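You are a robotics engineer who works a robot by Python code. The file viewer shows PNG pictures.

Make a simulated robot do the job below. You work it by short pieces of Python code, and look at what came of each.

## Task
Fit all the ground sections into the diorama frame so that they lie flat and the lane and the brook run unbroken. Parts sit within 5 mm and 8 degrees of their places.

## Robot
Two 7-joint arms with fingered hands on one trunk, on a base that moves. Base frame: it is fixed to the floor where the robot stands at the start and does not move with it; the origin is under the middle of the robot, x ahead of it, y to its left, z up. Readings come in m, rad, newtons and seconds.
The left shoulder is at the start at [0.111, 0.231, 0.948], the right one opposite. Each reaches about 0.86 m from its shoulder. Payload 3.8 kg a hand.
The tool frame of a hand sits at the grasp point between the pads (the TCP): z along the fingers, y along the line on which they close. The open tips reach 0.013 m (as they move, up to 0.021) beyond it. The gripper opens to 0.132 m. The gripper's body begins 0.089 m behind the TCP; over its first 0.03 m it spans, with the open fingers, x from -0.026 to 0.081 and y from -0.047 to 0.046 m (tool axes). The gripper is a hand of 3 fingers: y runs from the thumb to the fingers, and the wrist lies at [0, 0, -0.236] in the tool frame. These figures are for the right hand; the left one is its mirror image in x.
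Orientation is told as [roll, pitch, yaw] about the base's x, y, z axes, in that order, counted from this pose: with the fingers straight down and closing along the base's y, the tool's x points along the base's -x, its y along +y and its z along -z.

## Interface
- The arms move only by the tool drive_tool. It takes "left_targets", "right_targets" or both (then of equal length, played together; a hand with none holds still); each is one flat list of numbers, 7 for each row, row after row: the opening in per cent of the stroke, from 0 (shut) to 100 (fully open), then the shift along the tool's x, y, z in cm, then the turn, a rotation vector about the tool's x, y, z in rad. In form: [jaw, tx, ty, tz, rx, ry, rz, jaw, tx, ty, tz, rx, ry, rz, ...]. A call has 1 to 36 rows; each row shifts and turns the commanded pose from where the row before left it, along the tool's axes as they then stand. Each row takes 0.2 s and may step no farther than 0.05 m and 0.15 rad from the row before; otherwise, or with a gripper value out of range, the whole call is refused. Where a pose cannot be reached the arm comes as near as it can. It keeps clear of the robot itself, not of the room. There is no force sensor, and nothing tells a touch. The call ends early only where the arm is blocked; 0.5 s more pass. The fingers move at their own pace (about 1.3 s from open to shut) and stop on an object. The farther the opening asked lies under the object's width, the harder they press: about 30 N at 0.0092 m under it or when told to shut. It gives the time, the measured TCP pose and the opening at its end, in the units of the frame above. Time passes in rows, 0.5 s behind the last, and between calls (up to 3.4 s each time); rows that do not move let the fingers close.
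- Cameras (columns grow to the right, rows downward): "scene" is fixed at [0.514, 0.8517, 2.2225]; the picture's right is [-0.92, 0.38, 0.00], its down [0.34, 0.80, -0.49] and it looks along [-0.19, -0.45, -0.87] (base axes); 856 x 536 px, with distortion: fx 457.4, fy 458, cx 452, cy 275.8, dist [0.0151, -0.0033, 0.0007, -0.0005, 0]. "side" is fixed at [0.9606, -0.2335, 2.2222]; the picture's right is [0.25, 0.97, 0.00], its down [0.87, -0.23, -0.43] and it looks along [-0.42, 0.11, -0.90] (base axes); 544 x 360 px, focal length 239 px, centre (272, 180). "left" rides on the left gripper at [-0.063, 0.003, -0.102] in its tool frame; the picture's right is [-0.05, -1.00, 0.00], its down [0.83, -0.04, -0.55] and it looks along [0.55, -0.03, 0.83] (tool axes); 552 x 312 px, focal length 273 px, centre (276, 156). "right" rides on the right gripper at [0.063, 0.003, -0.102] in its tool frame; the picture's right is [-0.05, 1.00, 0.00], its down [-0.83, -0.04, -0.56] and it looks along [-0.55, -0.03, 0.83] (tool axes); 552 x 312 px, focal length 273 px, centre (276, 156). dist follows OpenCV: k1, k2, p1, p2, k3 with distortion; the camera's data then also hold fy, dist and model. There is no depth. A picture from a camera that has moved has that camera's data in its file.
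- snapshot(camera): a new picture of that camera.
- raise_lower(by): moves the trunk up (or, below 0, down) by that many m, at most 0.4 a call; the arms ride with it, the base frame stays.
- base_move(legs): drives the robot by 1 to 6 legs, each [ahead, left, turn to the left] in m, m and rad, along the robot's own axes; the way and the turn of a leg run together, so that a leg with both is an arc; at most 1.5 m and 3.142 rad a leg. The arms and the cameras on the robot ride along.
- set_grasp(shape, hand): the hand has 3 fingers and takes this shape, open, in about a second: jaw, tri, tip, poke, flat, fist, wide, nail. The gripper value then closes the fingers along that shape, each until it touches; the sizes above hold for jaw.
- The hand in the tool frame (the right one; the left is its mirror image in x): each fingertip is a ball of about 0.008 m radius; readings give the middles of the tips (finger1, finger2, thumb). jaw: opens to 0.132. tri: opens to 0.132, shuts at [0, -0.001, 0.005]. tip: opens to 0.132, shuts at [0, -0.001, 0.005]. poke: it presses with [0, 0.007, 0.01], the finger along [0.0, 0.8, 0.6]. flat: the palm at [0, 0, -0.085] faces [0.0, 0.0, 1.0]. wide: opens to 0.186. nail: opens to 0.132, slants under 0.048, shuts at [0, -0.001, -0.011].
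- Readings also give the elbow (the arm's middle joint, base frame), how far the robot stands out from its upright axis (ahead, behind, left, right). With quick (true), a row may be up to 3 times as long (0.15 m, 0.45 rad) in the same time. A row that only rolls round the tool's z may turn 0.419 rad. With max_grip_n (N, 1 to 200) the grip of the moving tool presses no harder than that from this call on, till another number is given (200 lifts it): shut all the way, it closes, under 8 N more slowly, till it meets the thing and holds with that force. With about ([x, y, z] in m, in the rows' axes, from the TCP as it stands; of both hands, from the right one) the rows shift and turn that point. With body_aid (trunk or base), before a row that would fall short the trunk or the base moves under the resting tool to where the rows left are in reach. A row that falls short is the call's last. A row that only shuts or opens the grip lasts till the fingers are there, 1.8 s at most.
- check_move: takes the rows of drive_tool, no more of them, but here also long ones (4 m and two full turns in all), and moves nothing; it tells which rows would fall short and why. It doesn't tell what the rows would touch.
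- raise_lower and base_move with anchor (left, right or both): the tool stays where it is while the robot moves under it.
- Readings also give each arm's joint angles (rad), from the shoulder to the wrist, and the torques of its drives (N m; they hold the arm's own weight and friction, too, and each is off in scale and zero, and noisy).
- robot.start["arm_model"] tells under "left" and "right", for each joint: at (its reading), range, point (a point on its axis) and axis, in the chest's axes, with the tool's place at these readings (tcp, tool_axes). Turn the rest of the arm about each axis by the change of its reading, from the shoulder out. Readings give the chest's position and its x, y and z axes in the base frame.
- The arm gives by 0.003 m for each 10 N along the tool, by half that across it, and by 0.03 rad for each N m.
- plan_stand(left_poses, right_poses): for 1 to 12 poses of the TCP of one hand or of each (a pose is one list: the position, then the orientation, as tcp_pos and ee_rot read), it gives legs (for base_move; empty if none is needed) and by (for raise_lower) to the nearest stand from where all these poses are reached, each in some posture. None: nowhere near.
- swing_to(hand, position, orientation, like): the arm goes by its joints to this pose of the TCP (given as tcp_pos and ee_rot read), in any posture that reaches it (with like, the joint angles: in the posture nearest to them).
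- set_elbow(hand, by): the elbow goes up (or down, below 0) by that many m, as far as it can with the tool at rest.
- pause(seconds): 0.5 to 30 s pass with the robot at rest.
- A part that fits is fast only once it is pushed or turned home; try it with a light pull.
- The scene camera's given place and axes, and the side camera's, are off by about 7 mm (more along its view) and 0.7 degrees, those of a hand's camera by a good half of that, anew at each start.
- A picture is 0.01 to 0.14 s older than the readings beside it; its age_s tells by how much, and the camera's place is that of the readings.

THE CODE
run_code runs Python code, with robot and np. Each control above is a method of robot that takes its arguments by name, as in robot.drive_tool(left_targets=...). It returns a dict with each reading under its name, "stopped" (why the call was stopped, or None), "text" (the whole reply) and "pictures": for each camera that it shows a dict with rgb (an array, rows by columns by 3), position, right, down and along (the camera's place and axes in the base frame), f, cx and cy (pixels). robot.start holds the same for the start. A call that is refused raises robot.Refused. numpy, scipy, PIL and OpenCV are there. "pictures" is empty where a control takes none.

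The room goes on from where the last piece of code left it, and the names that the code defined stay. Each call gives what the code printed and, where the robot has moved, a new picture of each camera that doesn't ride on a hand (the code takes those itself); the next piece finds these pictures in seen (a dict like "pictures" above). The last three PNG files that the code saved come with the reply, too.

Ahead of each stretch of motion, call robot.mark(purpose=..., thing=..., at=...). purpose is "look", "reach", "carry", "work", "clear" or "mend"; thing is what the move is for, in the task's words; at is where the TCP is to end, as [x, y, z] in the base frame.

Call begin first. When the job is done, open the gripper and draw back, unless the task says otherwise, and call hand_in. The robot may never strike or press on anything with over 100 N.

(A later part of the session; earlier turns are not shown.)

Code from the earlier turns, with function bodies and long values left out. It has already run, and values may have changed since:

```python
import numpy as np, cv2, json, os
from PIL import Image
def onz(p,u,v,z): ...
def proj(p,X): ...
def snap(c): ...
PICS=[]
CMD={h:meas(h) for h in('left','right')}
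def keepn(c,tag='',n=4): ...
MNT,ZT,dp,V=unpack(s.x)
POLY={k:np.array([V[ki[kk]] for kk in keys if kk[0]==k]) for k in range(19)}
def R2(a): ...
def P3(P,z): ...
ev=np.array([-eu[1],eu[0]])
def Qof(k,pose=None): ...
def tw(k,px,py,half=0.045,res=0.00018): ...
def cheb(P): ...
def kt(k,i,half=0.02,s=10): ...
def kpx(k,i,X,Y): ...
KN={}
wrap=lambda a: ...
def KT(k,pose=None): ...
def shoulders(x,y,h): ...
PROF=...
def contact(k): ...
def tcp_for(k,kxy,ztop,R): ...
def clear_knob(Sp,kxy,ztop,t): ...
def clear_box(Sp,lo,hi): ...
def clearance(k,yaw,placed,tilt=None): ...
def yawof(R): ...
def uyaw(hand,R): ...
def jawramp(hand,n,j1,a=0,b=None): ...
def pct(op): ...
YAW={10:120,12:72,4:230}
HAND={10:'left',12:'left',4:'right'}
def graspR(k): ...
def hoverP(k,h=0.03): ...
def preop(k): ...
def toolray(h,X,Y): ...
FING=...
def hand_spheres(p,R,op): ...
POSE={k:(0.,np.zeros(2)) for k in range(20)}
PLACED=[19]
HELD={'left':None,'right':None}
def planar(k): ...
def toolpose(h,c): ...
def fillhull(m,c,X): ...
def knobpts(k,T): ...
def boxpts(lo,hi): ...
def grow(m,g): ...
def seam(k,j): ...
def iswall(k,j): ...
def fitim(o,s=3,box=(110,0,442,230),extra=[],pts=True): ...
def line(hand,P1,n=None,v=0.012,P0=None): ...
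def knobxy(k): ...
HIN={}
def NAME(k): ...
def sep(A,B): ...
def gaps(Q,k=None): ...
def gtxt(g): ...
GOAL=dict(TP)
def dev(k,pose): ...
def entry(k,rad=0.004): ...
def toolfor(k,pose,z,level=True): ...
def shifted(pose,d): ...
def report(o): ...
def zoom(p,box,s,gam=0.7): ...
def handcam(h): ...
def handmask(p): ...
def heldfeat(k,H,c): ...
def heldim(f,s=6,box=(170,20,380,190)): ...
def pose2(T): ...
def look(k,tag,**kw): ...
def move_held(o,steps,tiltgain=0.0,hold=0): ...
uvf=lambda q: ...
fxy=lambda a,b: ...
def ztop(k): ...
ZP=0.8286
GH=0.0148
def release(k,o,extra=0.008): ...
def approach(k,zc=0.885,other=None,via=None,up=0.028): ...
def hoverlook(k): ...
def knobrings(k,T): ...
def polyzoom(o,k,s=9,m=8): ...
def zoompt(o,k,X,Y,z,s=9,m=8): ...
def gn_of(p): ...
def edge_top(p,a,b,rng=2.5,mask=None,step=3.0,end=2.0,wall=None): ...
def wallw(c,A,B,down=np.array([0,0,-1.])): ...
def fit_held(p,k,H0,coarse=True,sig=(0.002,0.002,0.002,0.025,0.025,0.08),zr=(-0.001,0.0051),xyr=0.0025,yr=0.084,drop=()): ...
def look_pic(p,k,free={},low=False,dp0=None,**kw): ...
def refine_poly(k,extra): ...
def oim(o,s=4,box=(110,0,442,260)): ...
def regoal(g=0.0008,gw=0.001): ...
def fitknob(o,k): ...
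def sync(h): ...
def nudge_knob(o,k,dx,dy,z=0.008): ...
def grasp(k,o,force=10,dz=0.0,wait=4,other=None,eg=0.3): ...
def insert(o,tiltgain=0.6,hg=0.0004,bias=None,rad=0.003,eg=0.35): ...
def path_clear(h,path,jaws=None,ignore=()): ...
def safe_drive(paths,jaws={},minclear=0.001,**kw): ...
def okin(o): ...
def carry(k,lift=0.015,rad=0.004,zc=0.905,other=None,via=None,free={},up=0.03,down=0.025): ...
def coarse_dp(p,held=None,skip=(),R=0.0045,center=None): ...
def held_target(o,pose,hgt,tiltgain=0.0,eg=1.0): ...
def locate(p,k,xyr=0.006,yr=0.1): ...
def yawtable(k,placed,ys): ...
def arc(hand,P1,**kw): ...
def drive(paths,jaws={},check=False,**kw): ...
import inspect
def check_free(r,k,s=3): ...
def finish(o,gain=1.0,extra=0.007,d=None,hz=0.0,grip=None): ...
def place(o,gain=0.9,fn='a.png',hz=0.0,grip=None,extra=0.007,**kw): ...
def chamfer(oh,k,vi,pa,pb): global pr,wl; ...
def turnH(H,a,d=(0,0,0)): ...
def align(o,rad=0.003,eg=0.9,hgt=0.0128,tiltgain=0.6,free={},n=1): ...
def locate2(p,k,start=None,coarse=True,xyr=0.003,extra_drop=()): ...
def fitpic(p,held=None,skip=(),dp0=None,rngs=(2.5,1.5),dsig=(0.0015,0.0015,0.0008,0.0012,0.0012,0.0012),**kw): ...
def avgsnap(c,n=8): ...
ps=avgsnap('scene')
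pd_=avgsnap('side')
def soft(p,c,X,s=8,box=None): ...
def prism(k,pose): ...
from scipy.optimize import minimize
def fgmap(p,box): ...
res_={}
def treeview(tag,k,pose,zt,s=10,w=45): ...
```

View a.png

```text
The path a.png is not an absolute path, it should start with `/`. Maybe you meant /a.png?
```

```python
Image.fromarray(np.hstack([treeview('preturn',2,POSE[2],ZT,s=10,w=40),treeview('free18',9,POSE[9],ZP,s=10,w=40)])).save('c.png')
Image.fromarray(np.hstack([treeview('over18c',7,POSE[7],ZP,s=10,w=40),treeview('over0',9,POSE[9],ZP,s=10,w=40)])).save('b.png')
```

```text
preturn 2 view angle from vertical 41.0 dist 0.234
free18 9 view angle from vertical 43.0 dist 0.146
over18c 7 view angle from vertical 53.0 dist 0.199
over0 9 view angle from vertical 31.0 dist 0.144
at 165 s; pictures: c.png, b.png
```

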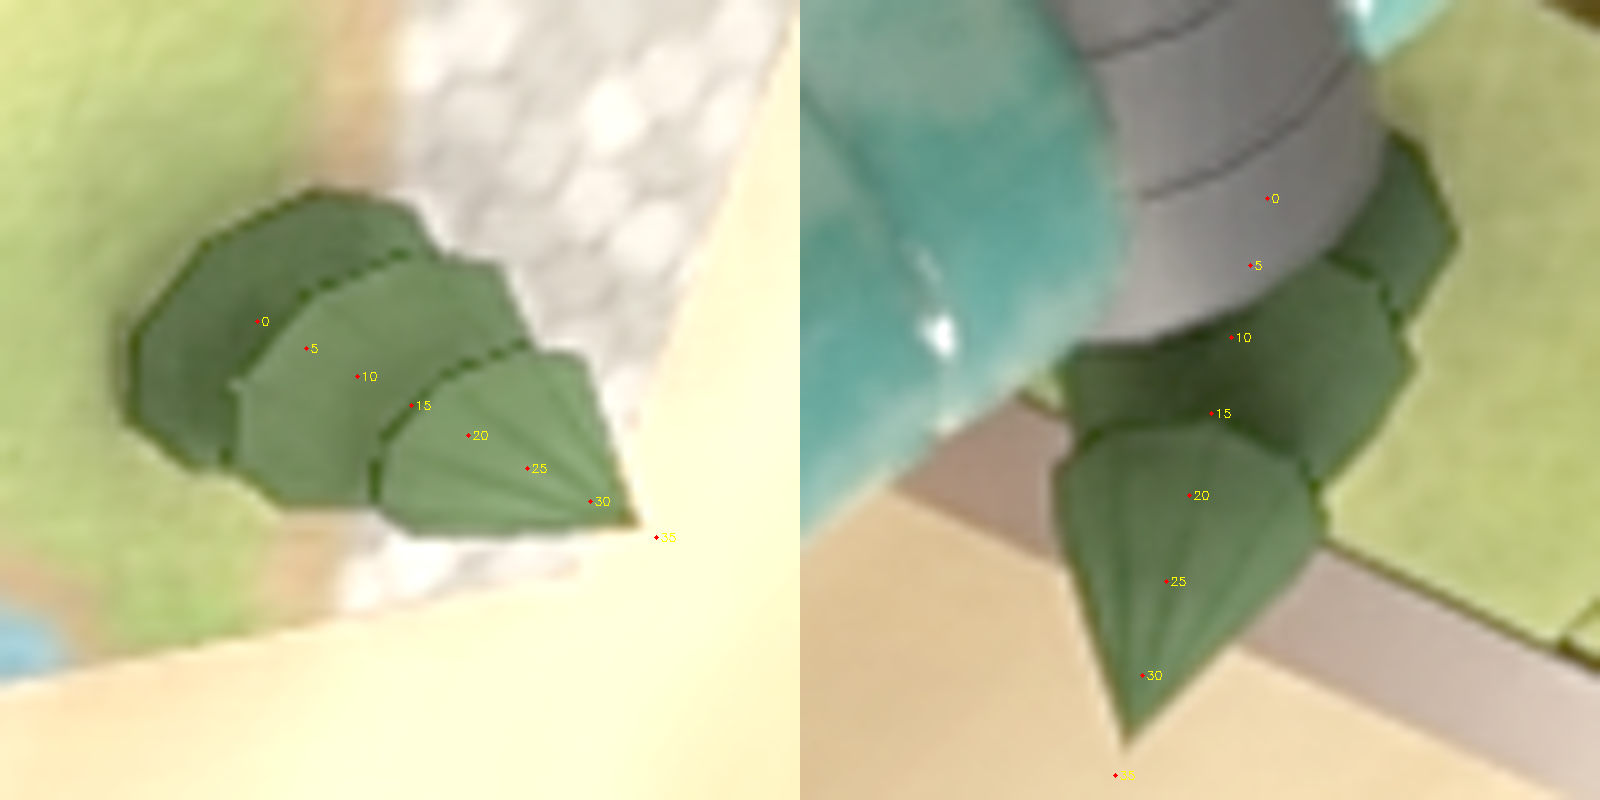

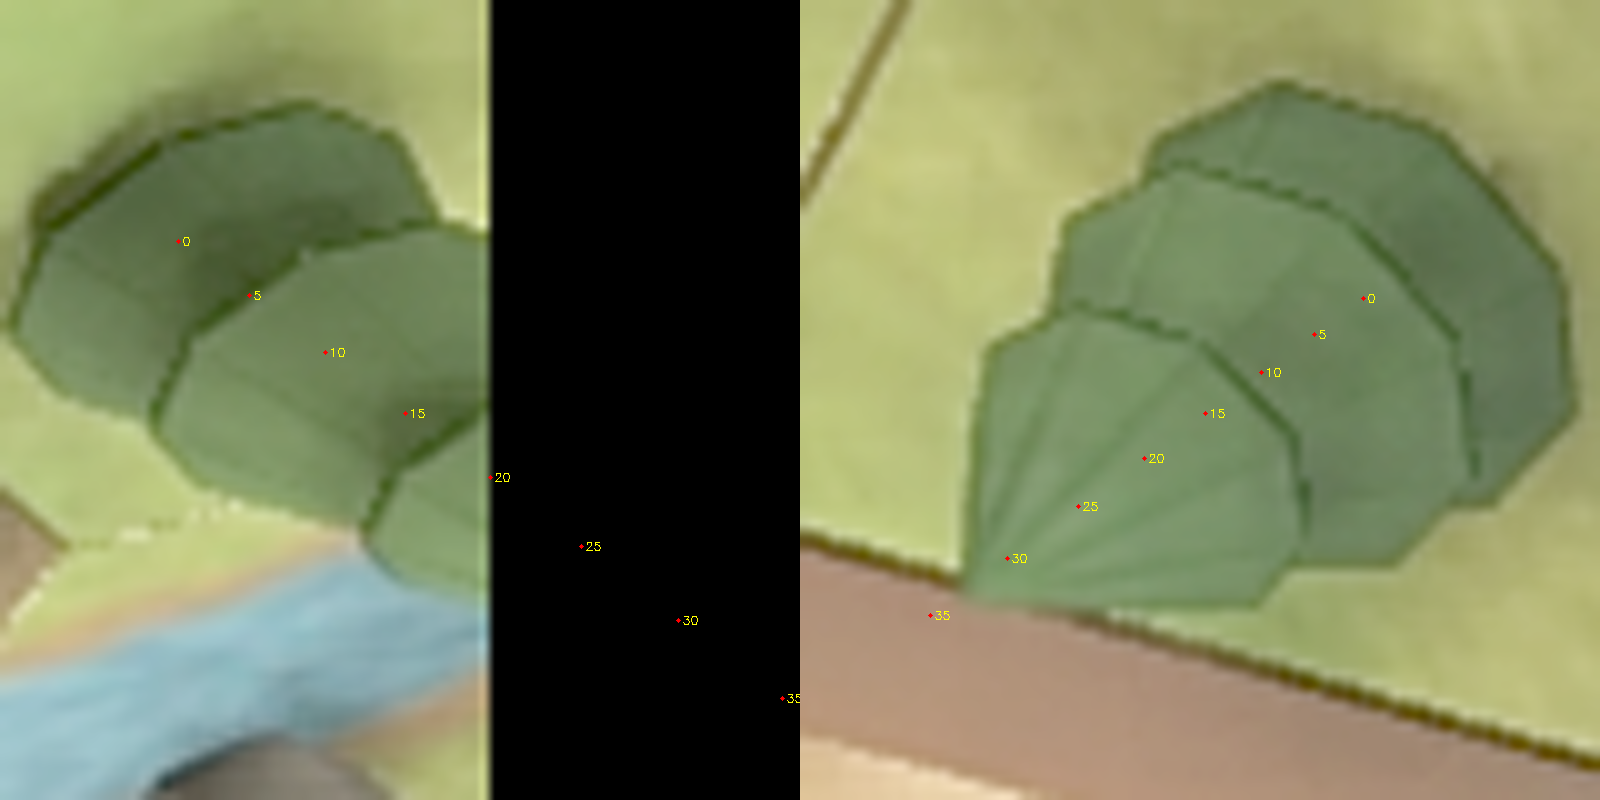

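```python
th=np.radians(12);kxy=np.array([0.9625,-0.3092]);POSE[16]=(th,kxy-R2(th)@KN[16])
def hoverP(k,h=0.03): R=graspR(k);return tcp_for(k,knobxy(k),ZT,R)+[0,0,h],R
YAW[16]=132
P=hoverP(16,0.034);n,s=arc('right',P,zc=0.905,up=0.015,down=0.005,via=np.array([-0.03,-0.025]))
robot.mark(purpose="mend",thing=NAME(16),at=P[0].tolist())
safe_drive({'right':s(n)},{'right':jawramp('right',n,preop(16),4,n-1)},max_grip_n=10)
p=keepn('right','hover16b');g=locate(p,16,xyr=0.008,yr=0.2);POSE[16]=g['pose'];print(np.degrees(POSE[16][0]),knobxy(16))
oh=fitpic(p,free={16:0.001});print(oh['txt'],'arm err',((oh['tool'][0]-CMD['right'][0])*1000).round(1))
Image.fromarray(fitim(oh,3,(0,0,552,312),knobrings(16,oh['Ts'][16]))).save('a.png')
```

```text
clearance right 8.7 ('ruin', 4) rows 18
right t 168.5 pos [ 0.9647 -0.3078  0.8693] err [ 0.6 -0.  -0.2] [ 0.  3. -2.] open 0.0248 q [ 1.94  1.52 -1.2   1.27 -1.44  1.7  -0.3 ]
held d [ 2.6 -2.   0.   0.   0.  -8.5] sd [0.1 0.1 0.2 3.  2.9 7.2] t0:3/-0.0 t1:26/-0.0 t2:14/0.0 t3:21/0.0 t4:31/-0.0
12.48641145366544 [ 0.96570243 -0.30980709]
dp [ 0.8  0.  -0.5 -0.2 -0.6 -0.5] sd [0.27 0.25 0.19] | P16 d [ 0.  -0.   0.2] 0:2/0.1 1:22/-0.0 2:12/0.0 3:17/0.0 4:26/-0.0 arm err [-0.4  0.5 -0.9]
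at 169 s; pictures: scene, side, a.png
```

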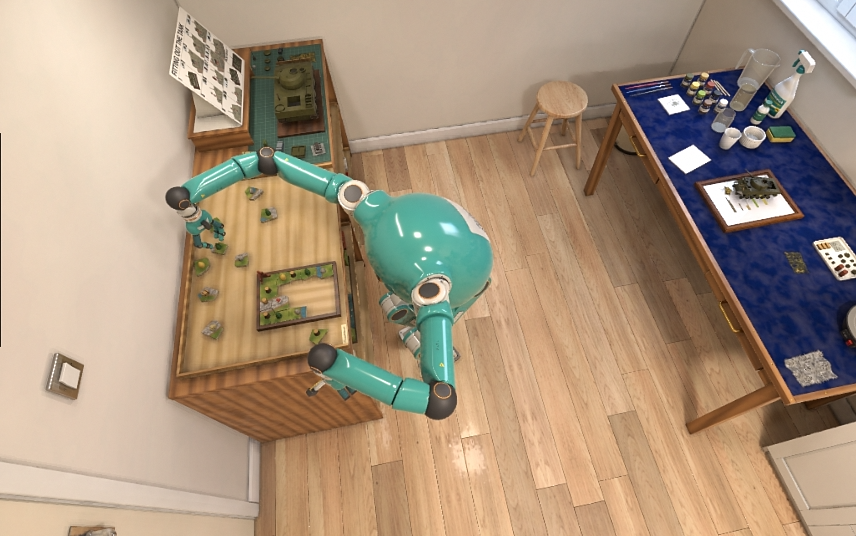

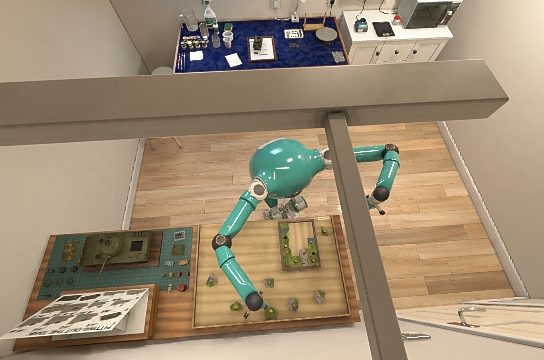

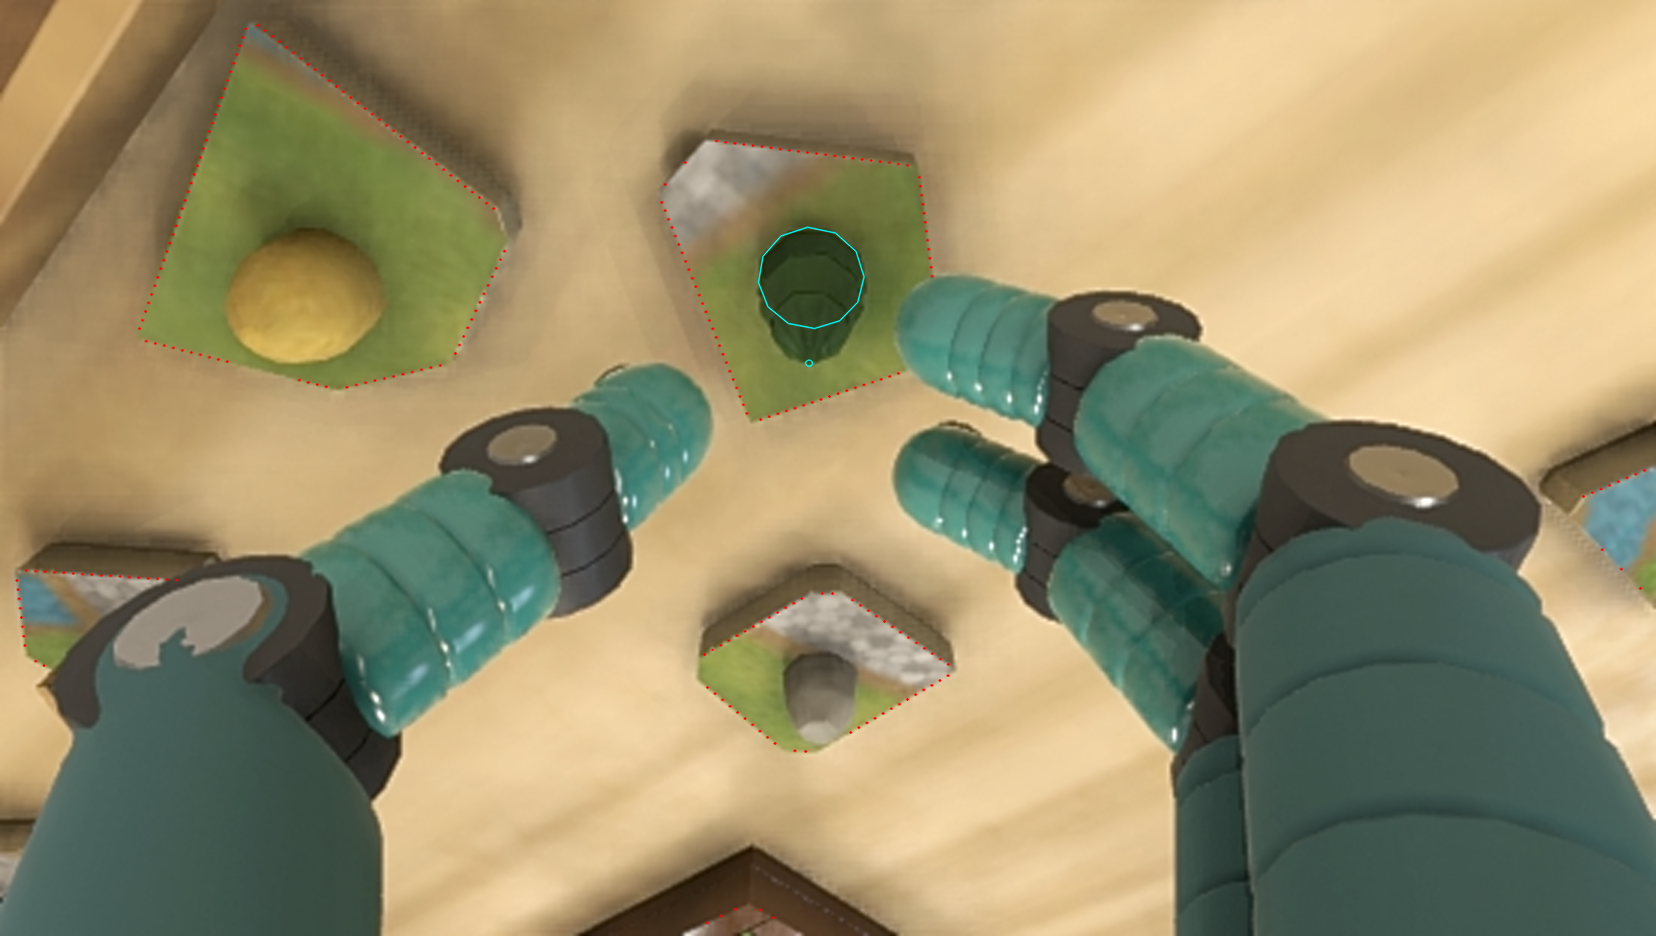

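```python
P17pic=p
f=grasp(16,oh,dz=0.0022,wait=7,eg=0.4)
Image.fromarray(heldim(f,4,(150,0,400,200))).save('a.png')
```

```text
clearance right 32.0 (15, 3) rows 12
right t 172.1 pos [ 0.9678 -0.3089  0.8367] err [ 0.3 -0.3 -1.1] [-0. -0.  0.] open 0.0074 q [ 1.92  1.52 -1.28  1.28 -1.42  1.61 -0.3 ]
tips [[0.0118, 0.011, 0.0046], [-0.0114, 0.0108, 0.0055], [0.0001, -0.0117, 0.0037]]
held d [ 0.   0.  -0.3  7.1 -5.1 -0.2] sd [ 0.1  0.2  0.3 15.3  8.3  6.5] t0:3/0.0 t1:33/-0.1 b1:11/0.3 t2:5/0.0 t3:7/-0.0 t4:17/-0.1
tool-target mm [-0.  -0.2 -0.3] arm err [-0.2 -0.  -0.4] knob in tool [-0.2  2.  16.4] expected open 0.0111
at 172 s; pictures: scene, side, a.png
```

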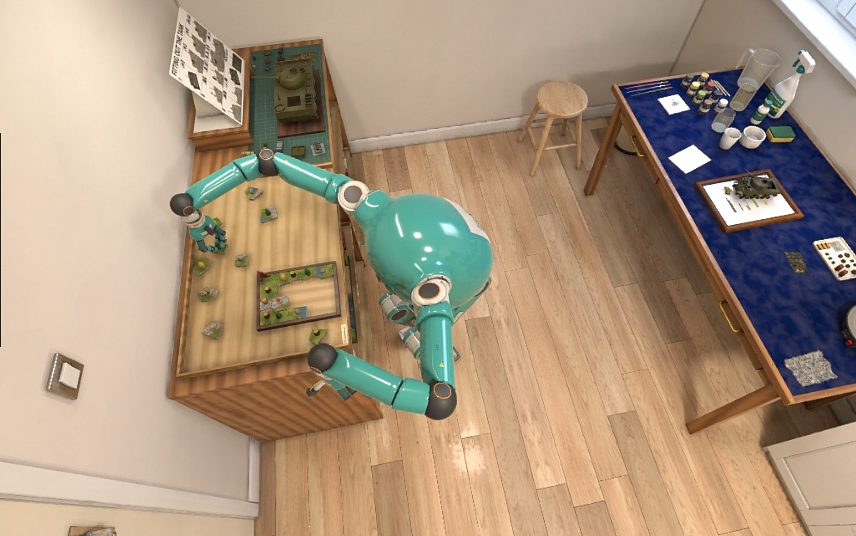

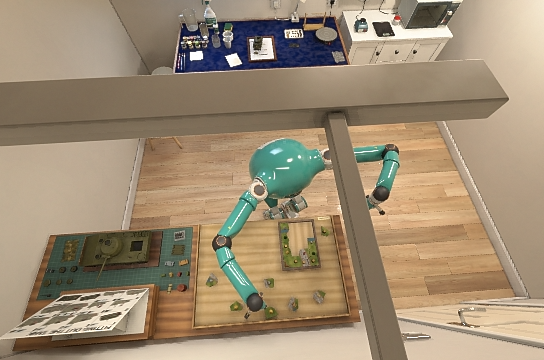

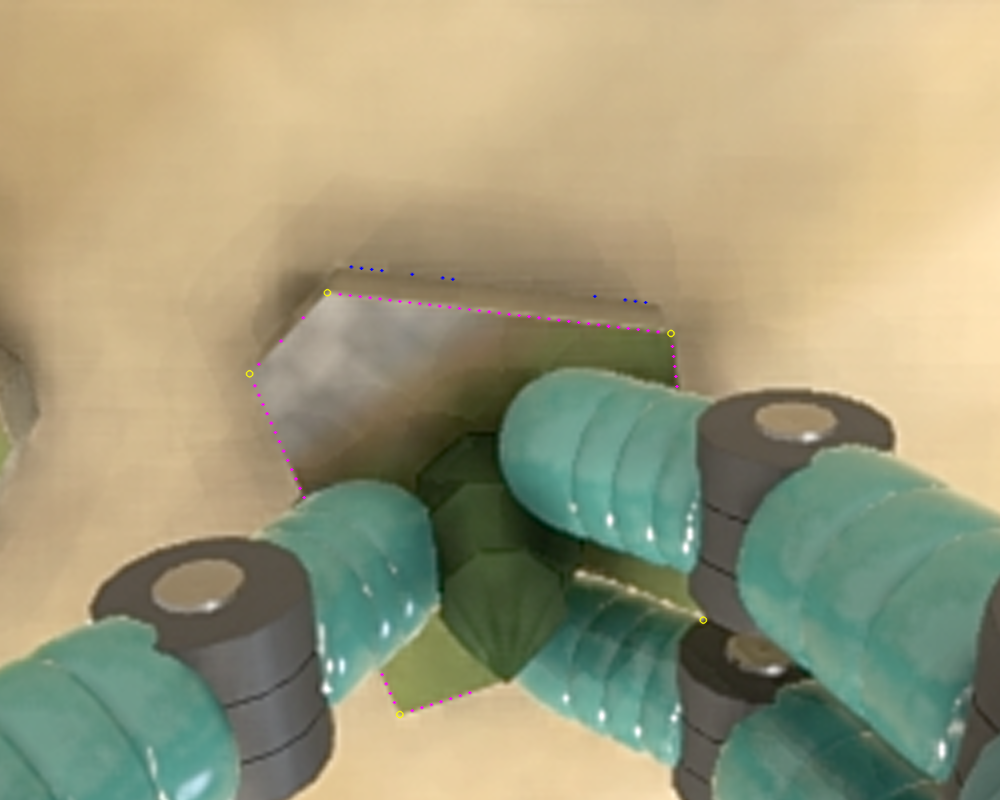

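```python
def liftcheck(k,dz=0.008):
    h=HAND[k];robot.mark(purpose="carry",thing=NAME(k),at=toolfor(k,GOAL[k],ZP)[0].tolist())
    drive({h:line(h,(CMD[h][0]+[0,0,dz],CMD[h][1]),2)});p=keepn(h,'lift%d'%k);f=fit_held(p,k,HIN[k],zr=(-0.001,0.0071));print(f['txt']);return f
f=liftcheck(16)
Image.fromarray(heldim(f,4,(150,0,400,200))).save('a.png')
```

```text
right t 172.8 pos [ 0.9676 -0.3085  0.846 ] err [0.1 0.1 0.2] [ 0.  0. -2.] open 0.0074 q [ 1.93  1.52 -1.27  1.27 -1.42  1.63 -0.3 ]
held d [-0.   0.1 -0.1  3.   2.6  1.3] sd [ 0.1  0.2  0.4 17.3  8.6  6.7] t0:3/-0.0 t1:33/-0.0 b1:23/0.5 t2:5/-0.1 t3:7/-0.0 t4:17/-0.0
at 173 s; pictures: scene, side, a.png
```

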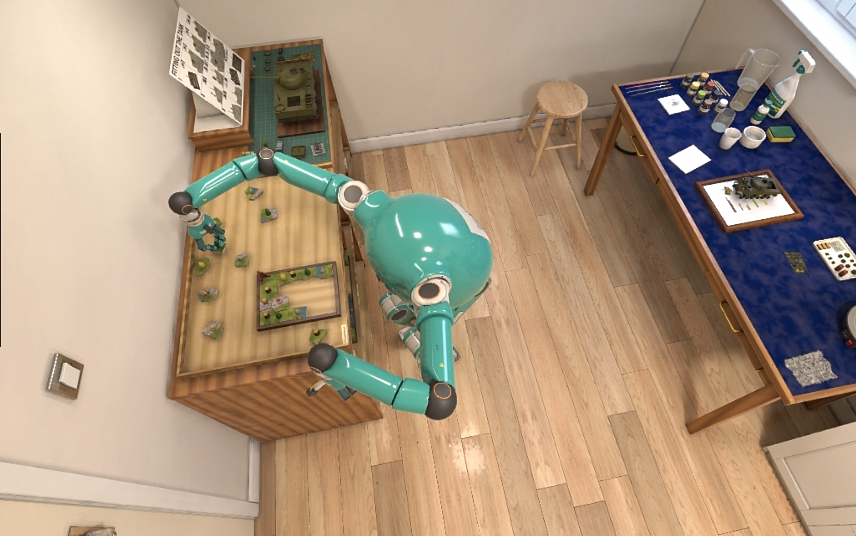

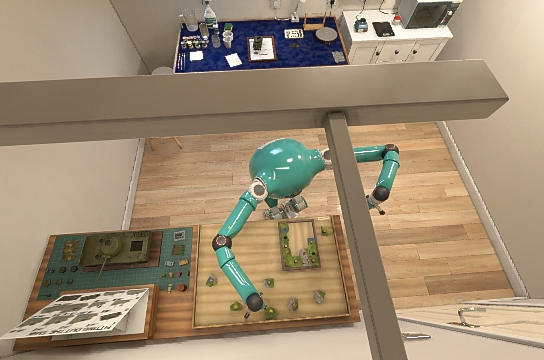

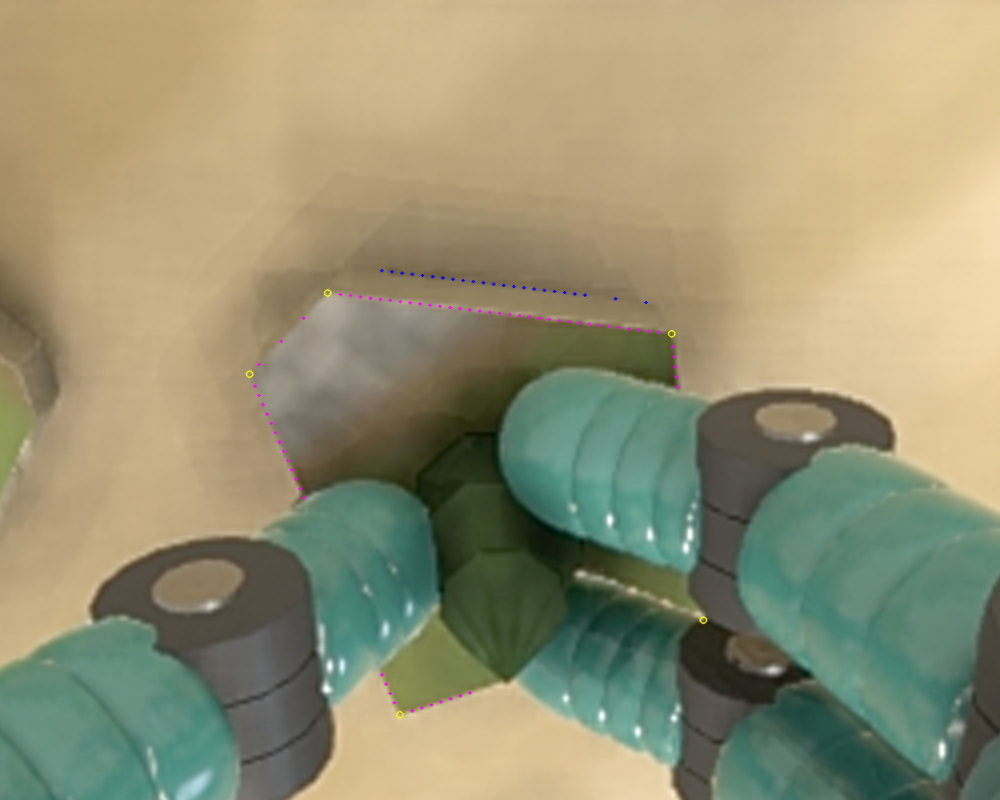

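```python
HIN[16]=f['H']
o=carry(16,zc=0.92,via=np.array([-0.05,-0.04]),rad=0.005,lift=0.016,up=0.022,free={18:0.0006,10:0.0004,5:0.0004})
Image.fromarray(oim(o,3,(60,0,500,312))).save('a.png')
```

```text
goal dev [-0.1 -1.1  0.1] gaps 19:9.3 10:1.9 5:0.4 8:9.4 18:-0.3 | entry [-5. -0.] 10:6.8 5:1.1 8:7.4 18:1.4
   clearance right 7.8 ('ruin', 14) rows 20
right t 177.3 pos [ 0.7738 -0.0474  0.8599] err [-1.  -1.3 -1. ] [3. 2. 2.] open 0.0073 q [ 2.06  1.28 -1.14  2.1  -1.33  1.67 -1.26]
held d [-0.   0.2 -0.2  7.1  5.7  2.1] sd [ 0.1  0.2  0.4 17.1  8.7  6.6] t0:3/0.0 t1:33/0.0 b1:30/0.1 t2:5/-0.1 t3:3/0.0 t4:17/0.0
dp [ 0.4  1.4 -0.1  0.8  0.6 -0.7] sd [0.26 0.26 0.19] | P10 d [-0.4  0.1  5. ] 2:9/-0.1 | P18 d [-0.2 -0.3 -3. ] 3:24/-0.0 4:19/0.0
   vs goal u,v -5.6 0.0 th 0.0; height 16.1; tilt [ 1.  -0.7] gaps 10:7.0 5:1.2 8:7.4 18:1.3 | arm err [-0.6  0.  -0.2] [3. 1. 3.]
at 177 s; pictures: scene, side, a.png
```

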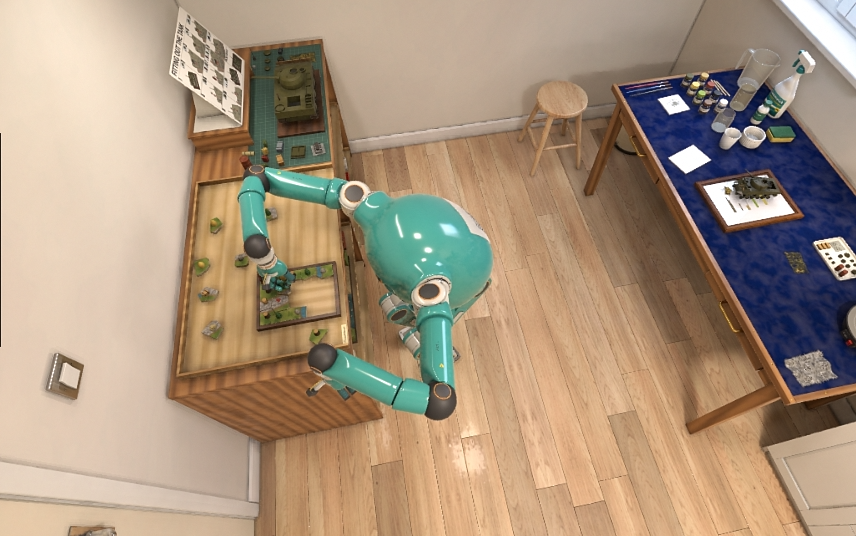

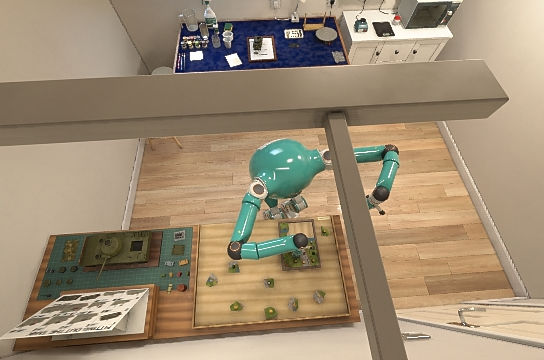

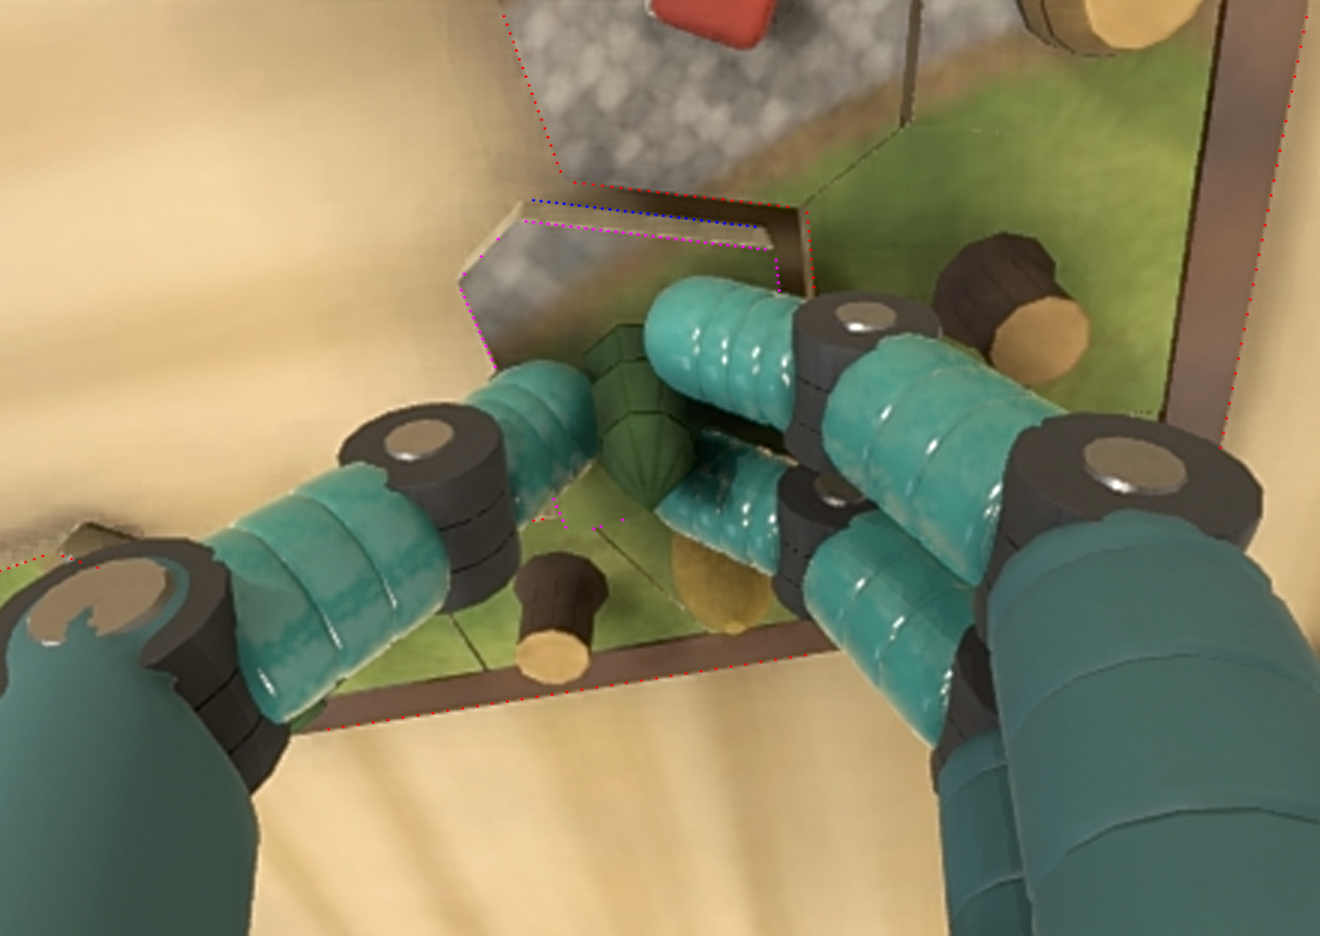

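```python
r=place(o,rad=0.0055,eg=0.7,hz=-0.0005,grip=4)
g=locate2(r['p'],16);POSE[16]=g['pose']
```

```text
entry gaps 10:6.9 5:1.1 8:7.3 18:1.4 goal gaps 19:9.3 10:1.4 5:0.3 8:9.2 18:-0.5
right t 179.0 pos [ 0.78   -0.0473  0.8441] err [ 0.2  0.1 -0.9] [ 2. -2.  2.] open 0.0072 q [ 2.02  1.27 -1.16  2.1  -1.39  1.64 -1.26]
held d [-0.1  0.  -0.   0.1 -0.5  3.8] sd [0.2 0.2 0.4 9.6 9.8 8. ] t0:3/0.1 t4:17/-0.0
dp [-0.  -0.1  0.   0.7  0.6  0.8] sd [0.2  0.28 0.2 ]
   vs goal u,v -0.2 0.5 th -0.2; height -0.3; tilt [ 0.2 -0.2] gaps 19:9.7 10:1.6 5:0.8 8:9.2 18:-0.9 | arm err [-0.6  1.1 -0.7] [ 2. -1.  4.]
open 0.0174 dp [0.1 1.2 0.5 0.3 0.  0.1] sd [0.23 0.28 0.2 ] | P16 d [0.  0.5 1.7] 0:3/-0.0 4:16/0.0
   placed: dev [-0.2 -0.7  0.1] gaps 19:9.8 10:1.5 5:0.8 8:9.5 18:-0.9
held d [ 0.1  0.   0.  -0.  -0.  -0.2] sd [0.2 0.1 0.3 3.  3.  7. ] t0:3/-0.0 t4:19/0.0
   dev [-0.2 -0.7  0.1] 19:9.8 10:1.5 5:0.9 8:9.5 18:-0.9
at 181 s; pictures: scene, side, a.png
```

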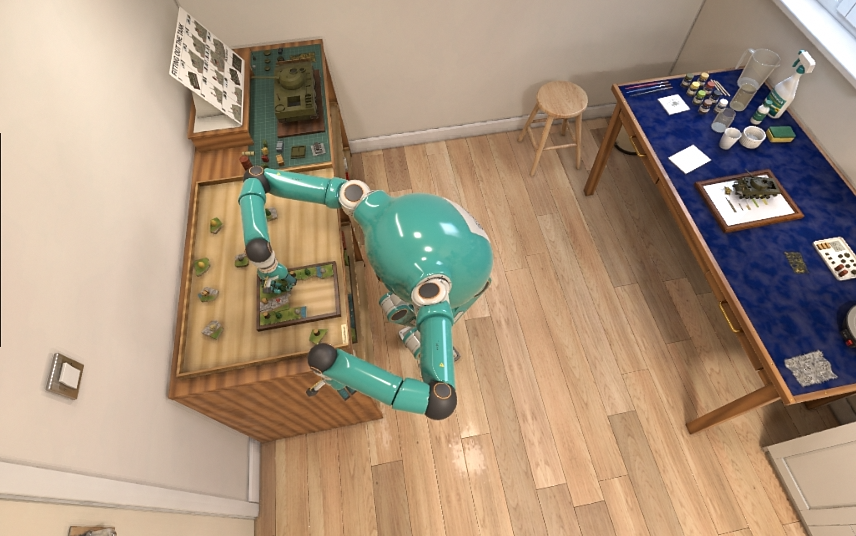

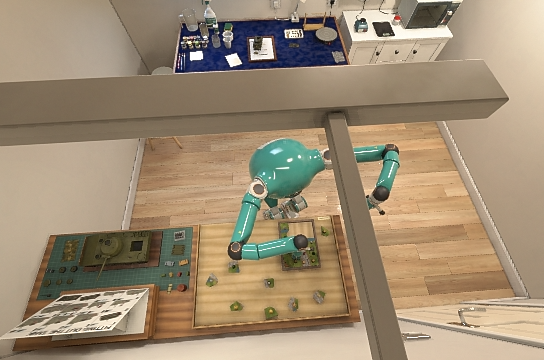

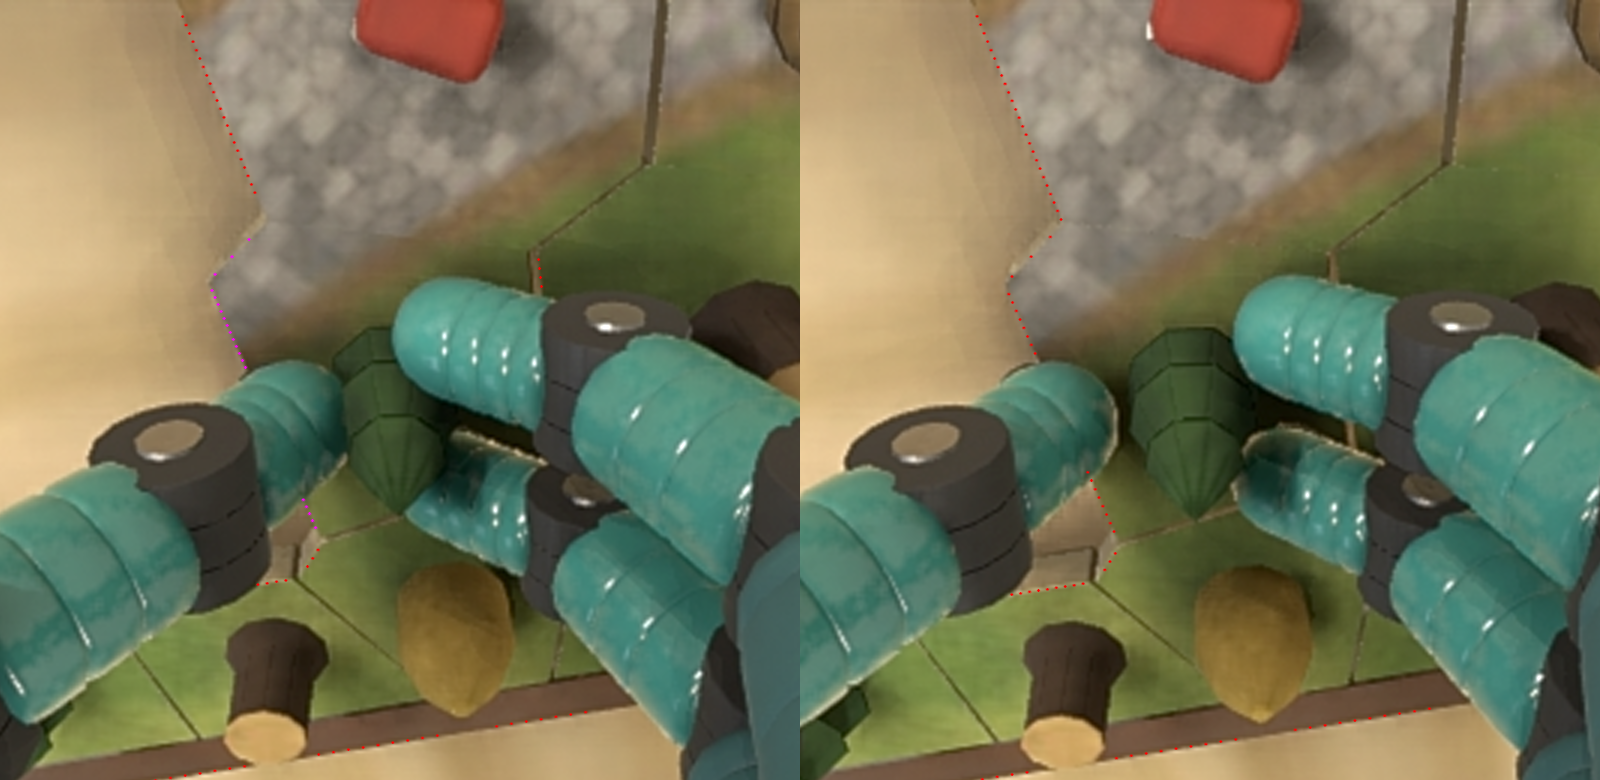

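```python
r2=fitpic(r['p'],free={18:0.0006,16:0.0003});print(r2['txt']);POSE[18]=(POSE[18][0],POSE[18][1]+ev*0.0006);print(dev(18,POSE[18]),gtxt(gaps(Qof(18,POSE),18)))
yawtable(6,PLACED,range(200,310,10))
YAW[6]=220;HAND[6]='right'
oh=approach(6,zc=0.91,via=np.array([-0.015,-0.01]))
Image.fromarray(np.hstack([fitim(oh,4,(150,0,400,200),knobrings(6,oh['Ts'][6])),cv2.resize(polyzoom(oh,6),(800,800))])).save('a.png')
```

```text
dp [ 0.2  1.2  0.4  0.2  0.3 -0. ] sd [0.24 0.25 0.2 ] | P16 d [ 0.1 -0.   0. ] 0:3/0.0 4:16/0.0 | P18 d [ 0.4 -0.   2.9] 4:25/0.0
[-0.5 -1.5  0.3] 10:0.4 12:1.7 4:0.7 9:2.6 0:2.1 16:-0.3
6 turn -178 200:92/6 210:88/10 220:84/13 230:81/12 240:79/7 250:79/3 260:81/0 270:79/-1 280:79/1 290:81/5 300:84/9
   clearance right 9.5 ('ruin', 5) rows 11
right t 183.0 pos [ 0.8985 -0.2279  0.8633] err [ 0.2  1.1 -2.2] [ 1. -2.  0.] open 0.024 q [ 1.92  1.59 -1.16  1.69 -1.38  1.67 -1.47]
dp [ 0.8 -0.4 -0.2 -0.6 -0.5 -0.5] sd [0.26 0.28 0.21] | P6 d [ 0.2 -0.1  3.5] 0:10/-0.1 2:12/-0.2 3:25/0.1 4:4/-0.0 5:21/-0.1 6:3/0.4
P6 vertex change mm [0.6 0.1 0.1 0.1 0.1 0.2 0.3] | close res 0:12/-0.0 2:15/-0.0 3:30/0.0 4:5/-0.0 5:26/-0.0 6:4/0.1
   arm err [ 0.7  0.8 -1. ]
at 183 s; pictures: scene, side, a.png
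```

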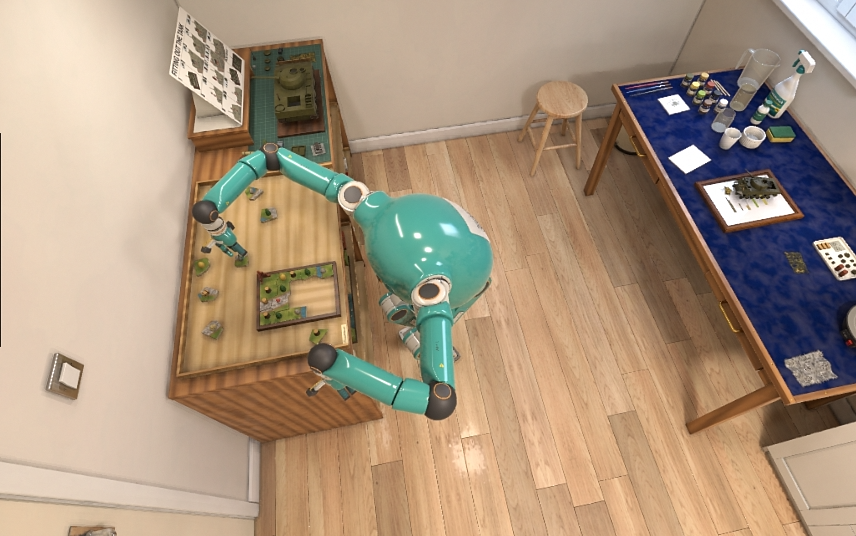

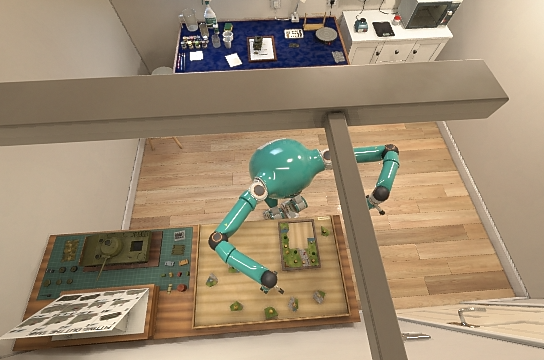

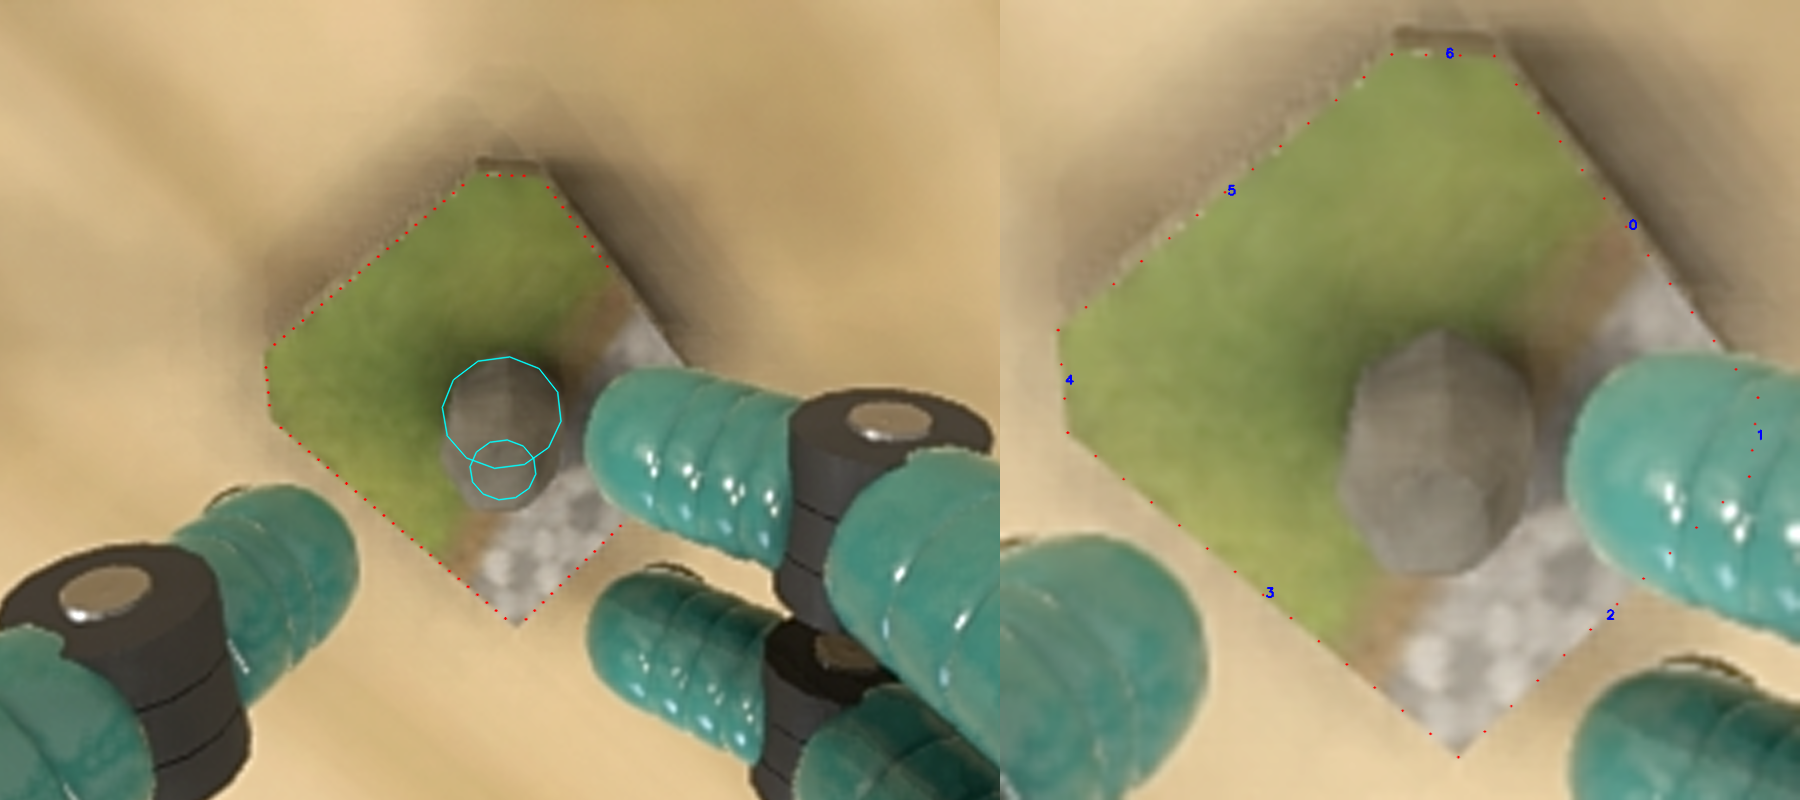

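```python
nudge_knob(oh,6,0,1.2,0.008)
f=grasp(6,oh,dz=0.0018,wait=6,eg=0.4)
Image.fromarray(heldim(f,4,(150,0,400,200))).save('a.png')
```

```text
clearance right 53.3 ('ruin', 1) rows 11
right t 186.4 pos [ 0.8979 -0.23    0.8379] err [ 0.1 -0.1  0.5] [-1. -3.  0.] open 0.0071 q [ 1.93  1.6  -1.24  1.71 -1.39  1.59 -1.48]
tips [[0.0121, 0.0093, 0.0049], [-0.0118, 0.0098, 0.0054], [-0.0004, -0.0117, 0.0045]]
held d [-2.1  1.   0.1  3.3  1.1  0.9] sd [ 0.1  0.2  0.4 12.5  9.6  4.5] t0:14/-0.0 t2:3/0.1 t3:19/0.0 t4:6/0.0 t5:30/0.0 b5:3/0.4 t6:6/-0.1 b6:5/0.1
tool-target mm [-0.  -2.2 -0.3] arm err [ 0.3 -1.9 -0.4] knob in tool [-0.7  1.5 16.4] expected open 0.0099
at 186 s; pictures: scene, side, a.png
```

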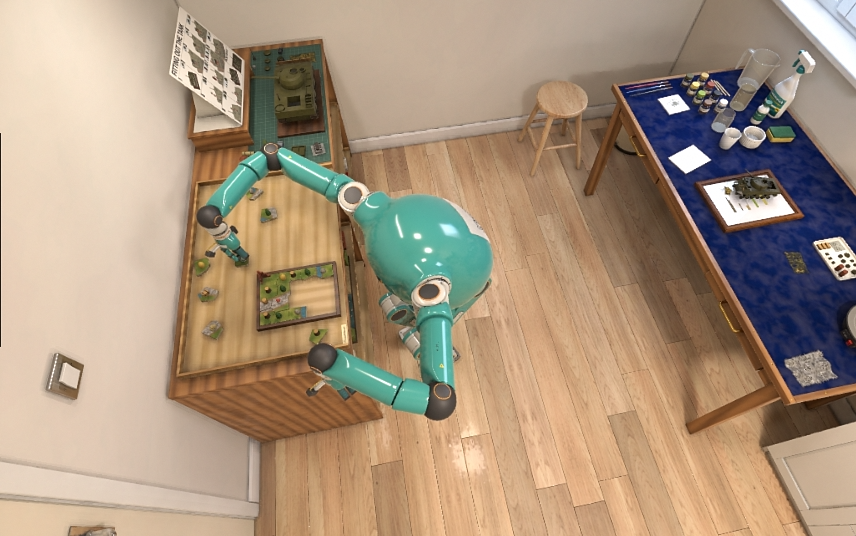

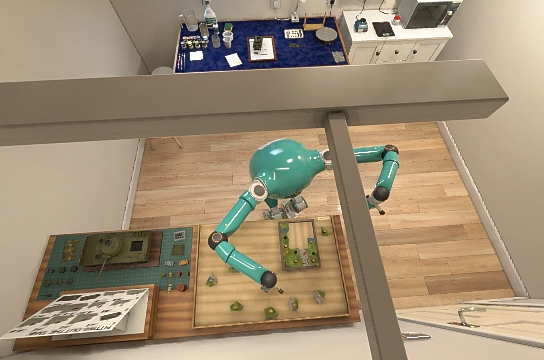

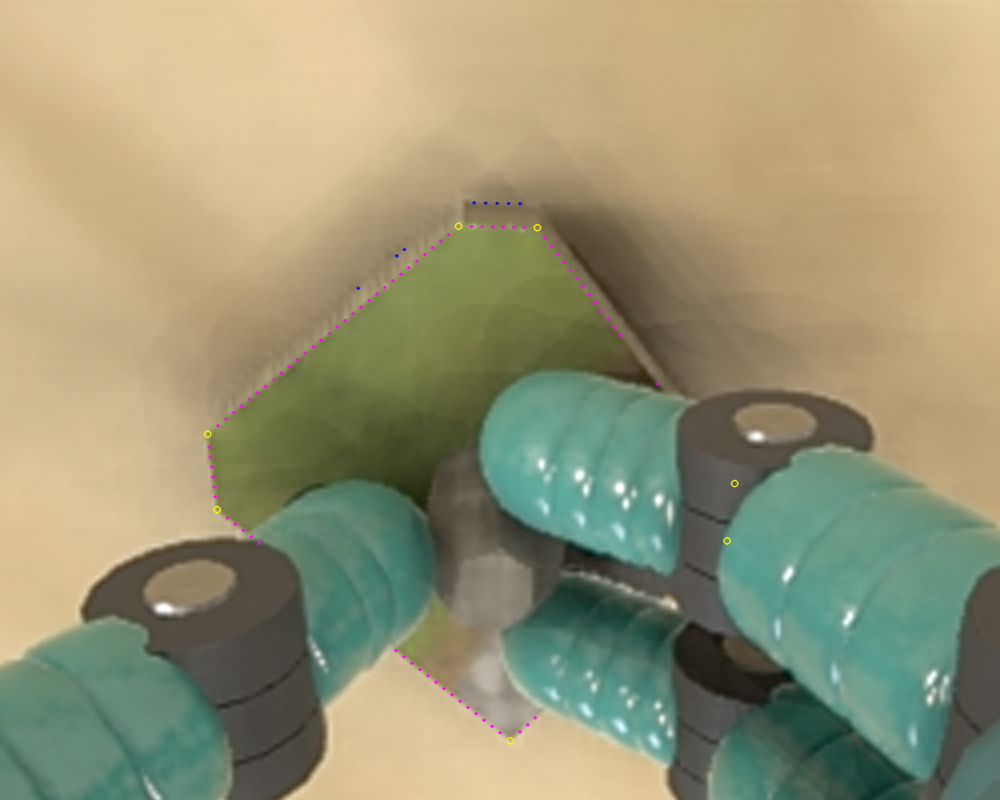

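```python
o=carry(6,zc=0.915,via=np.array([-0.035,-0.03]),rad=0.004,lift=0.016,free={16:0.0005,8:0.0004,7:0.0004})
Image.fromarray(oim(o,3,(60,0,500,312))).save('a.png')
```

```text
goal dev [-0.1 -0.5 -0. ] gaps 5:1.2 8:0.7 7:0.2 18:11.7 16:0.7 | entry [-1.4  3.8] 5:4.8 8:4.4 7:2.1 16:1.9
   clearance right 13.0 (16, 26) rows 27
right t 192.2 pos [ 0.7385 -0.0451  0.8619] err [ 0.4 -1.4  0.9] [ 1.  1. -3.] open 0.0069 q [ 2.25  1.33 -1.36  2.22 -1.26  1.53  2.45]
held d [ 0.1 -0.  -0.6 12.3 -2.4  0.8] sd [ 0.1  0.2  0.5 14.7 11.3  4.5] t0:13/-0.0 t2:4/-0.0 t3:18/0.0 t4:6/-0.0 t5:31/0.0 b5:29/0.2 t6:6/-0.1 b6:5/0.2
dp [-0.2  0.5 -0.7 -0.2  0.   0. ] sd [0.27 0.23 0.23] | P7 d [0.3 0.1 0.3] 2:14/-0.0 3:5/-0.5 | P8 d [0.  0.1 5.3] 2:23/-0.0
   vs goal u,v -1.2 2.6 th -0.3; height 16.8; tilt [-1.   0.6] gaps 5:3.8 8:3.1 7:1.1 16:1.6 | arm err [-0.1 -1.   0.2] [ 1.  1. -4.]
at 192 s; pictures: scene, side, a.png
```

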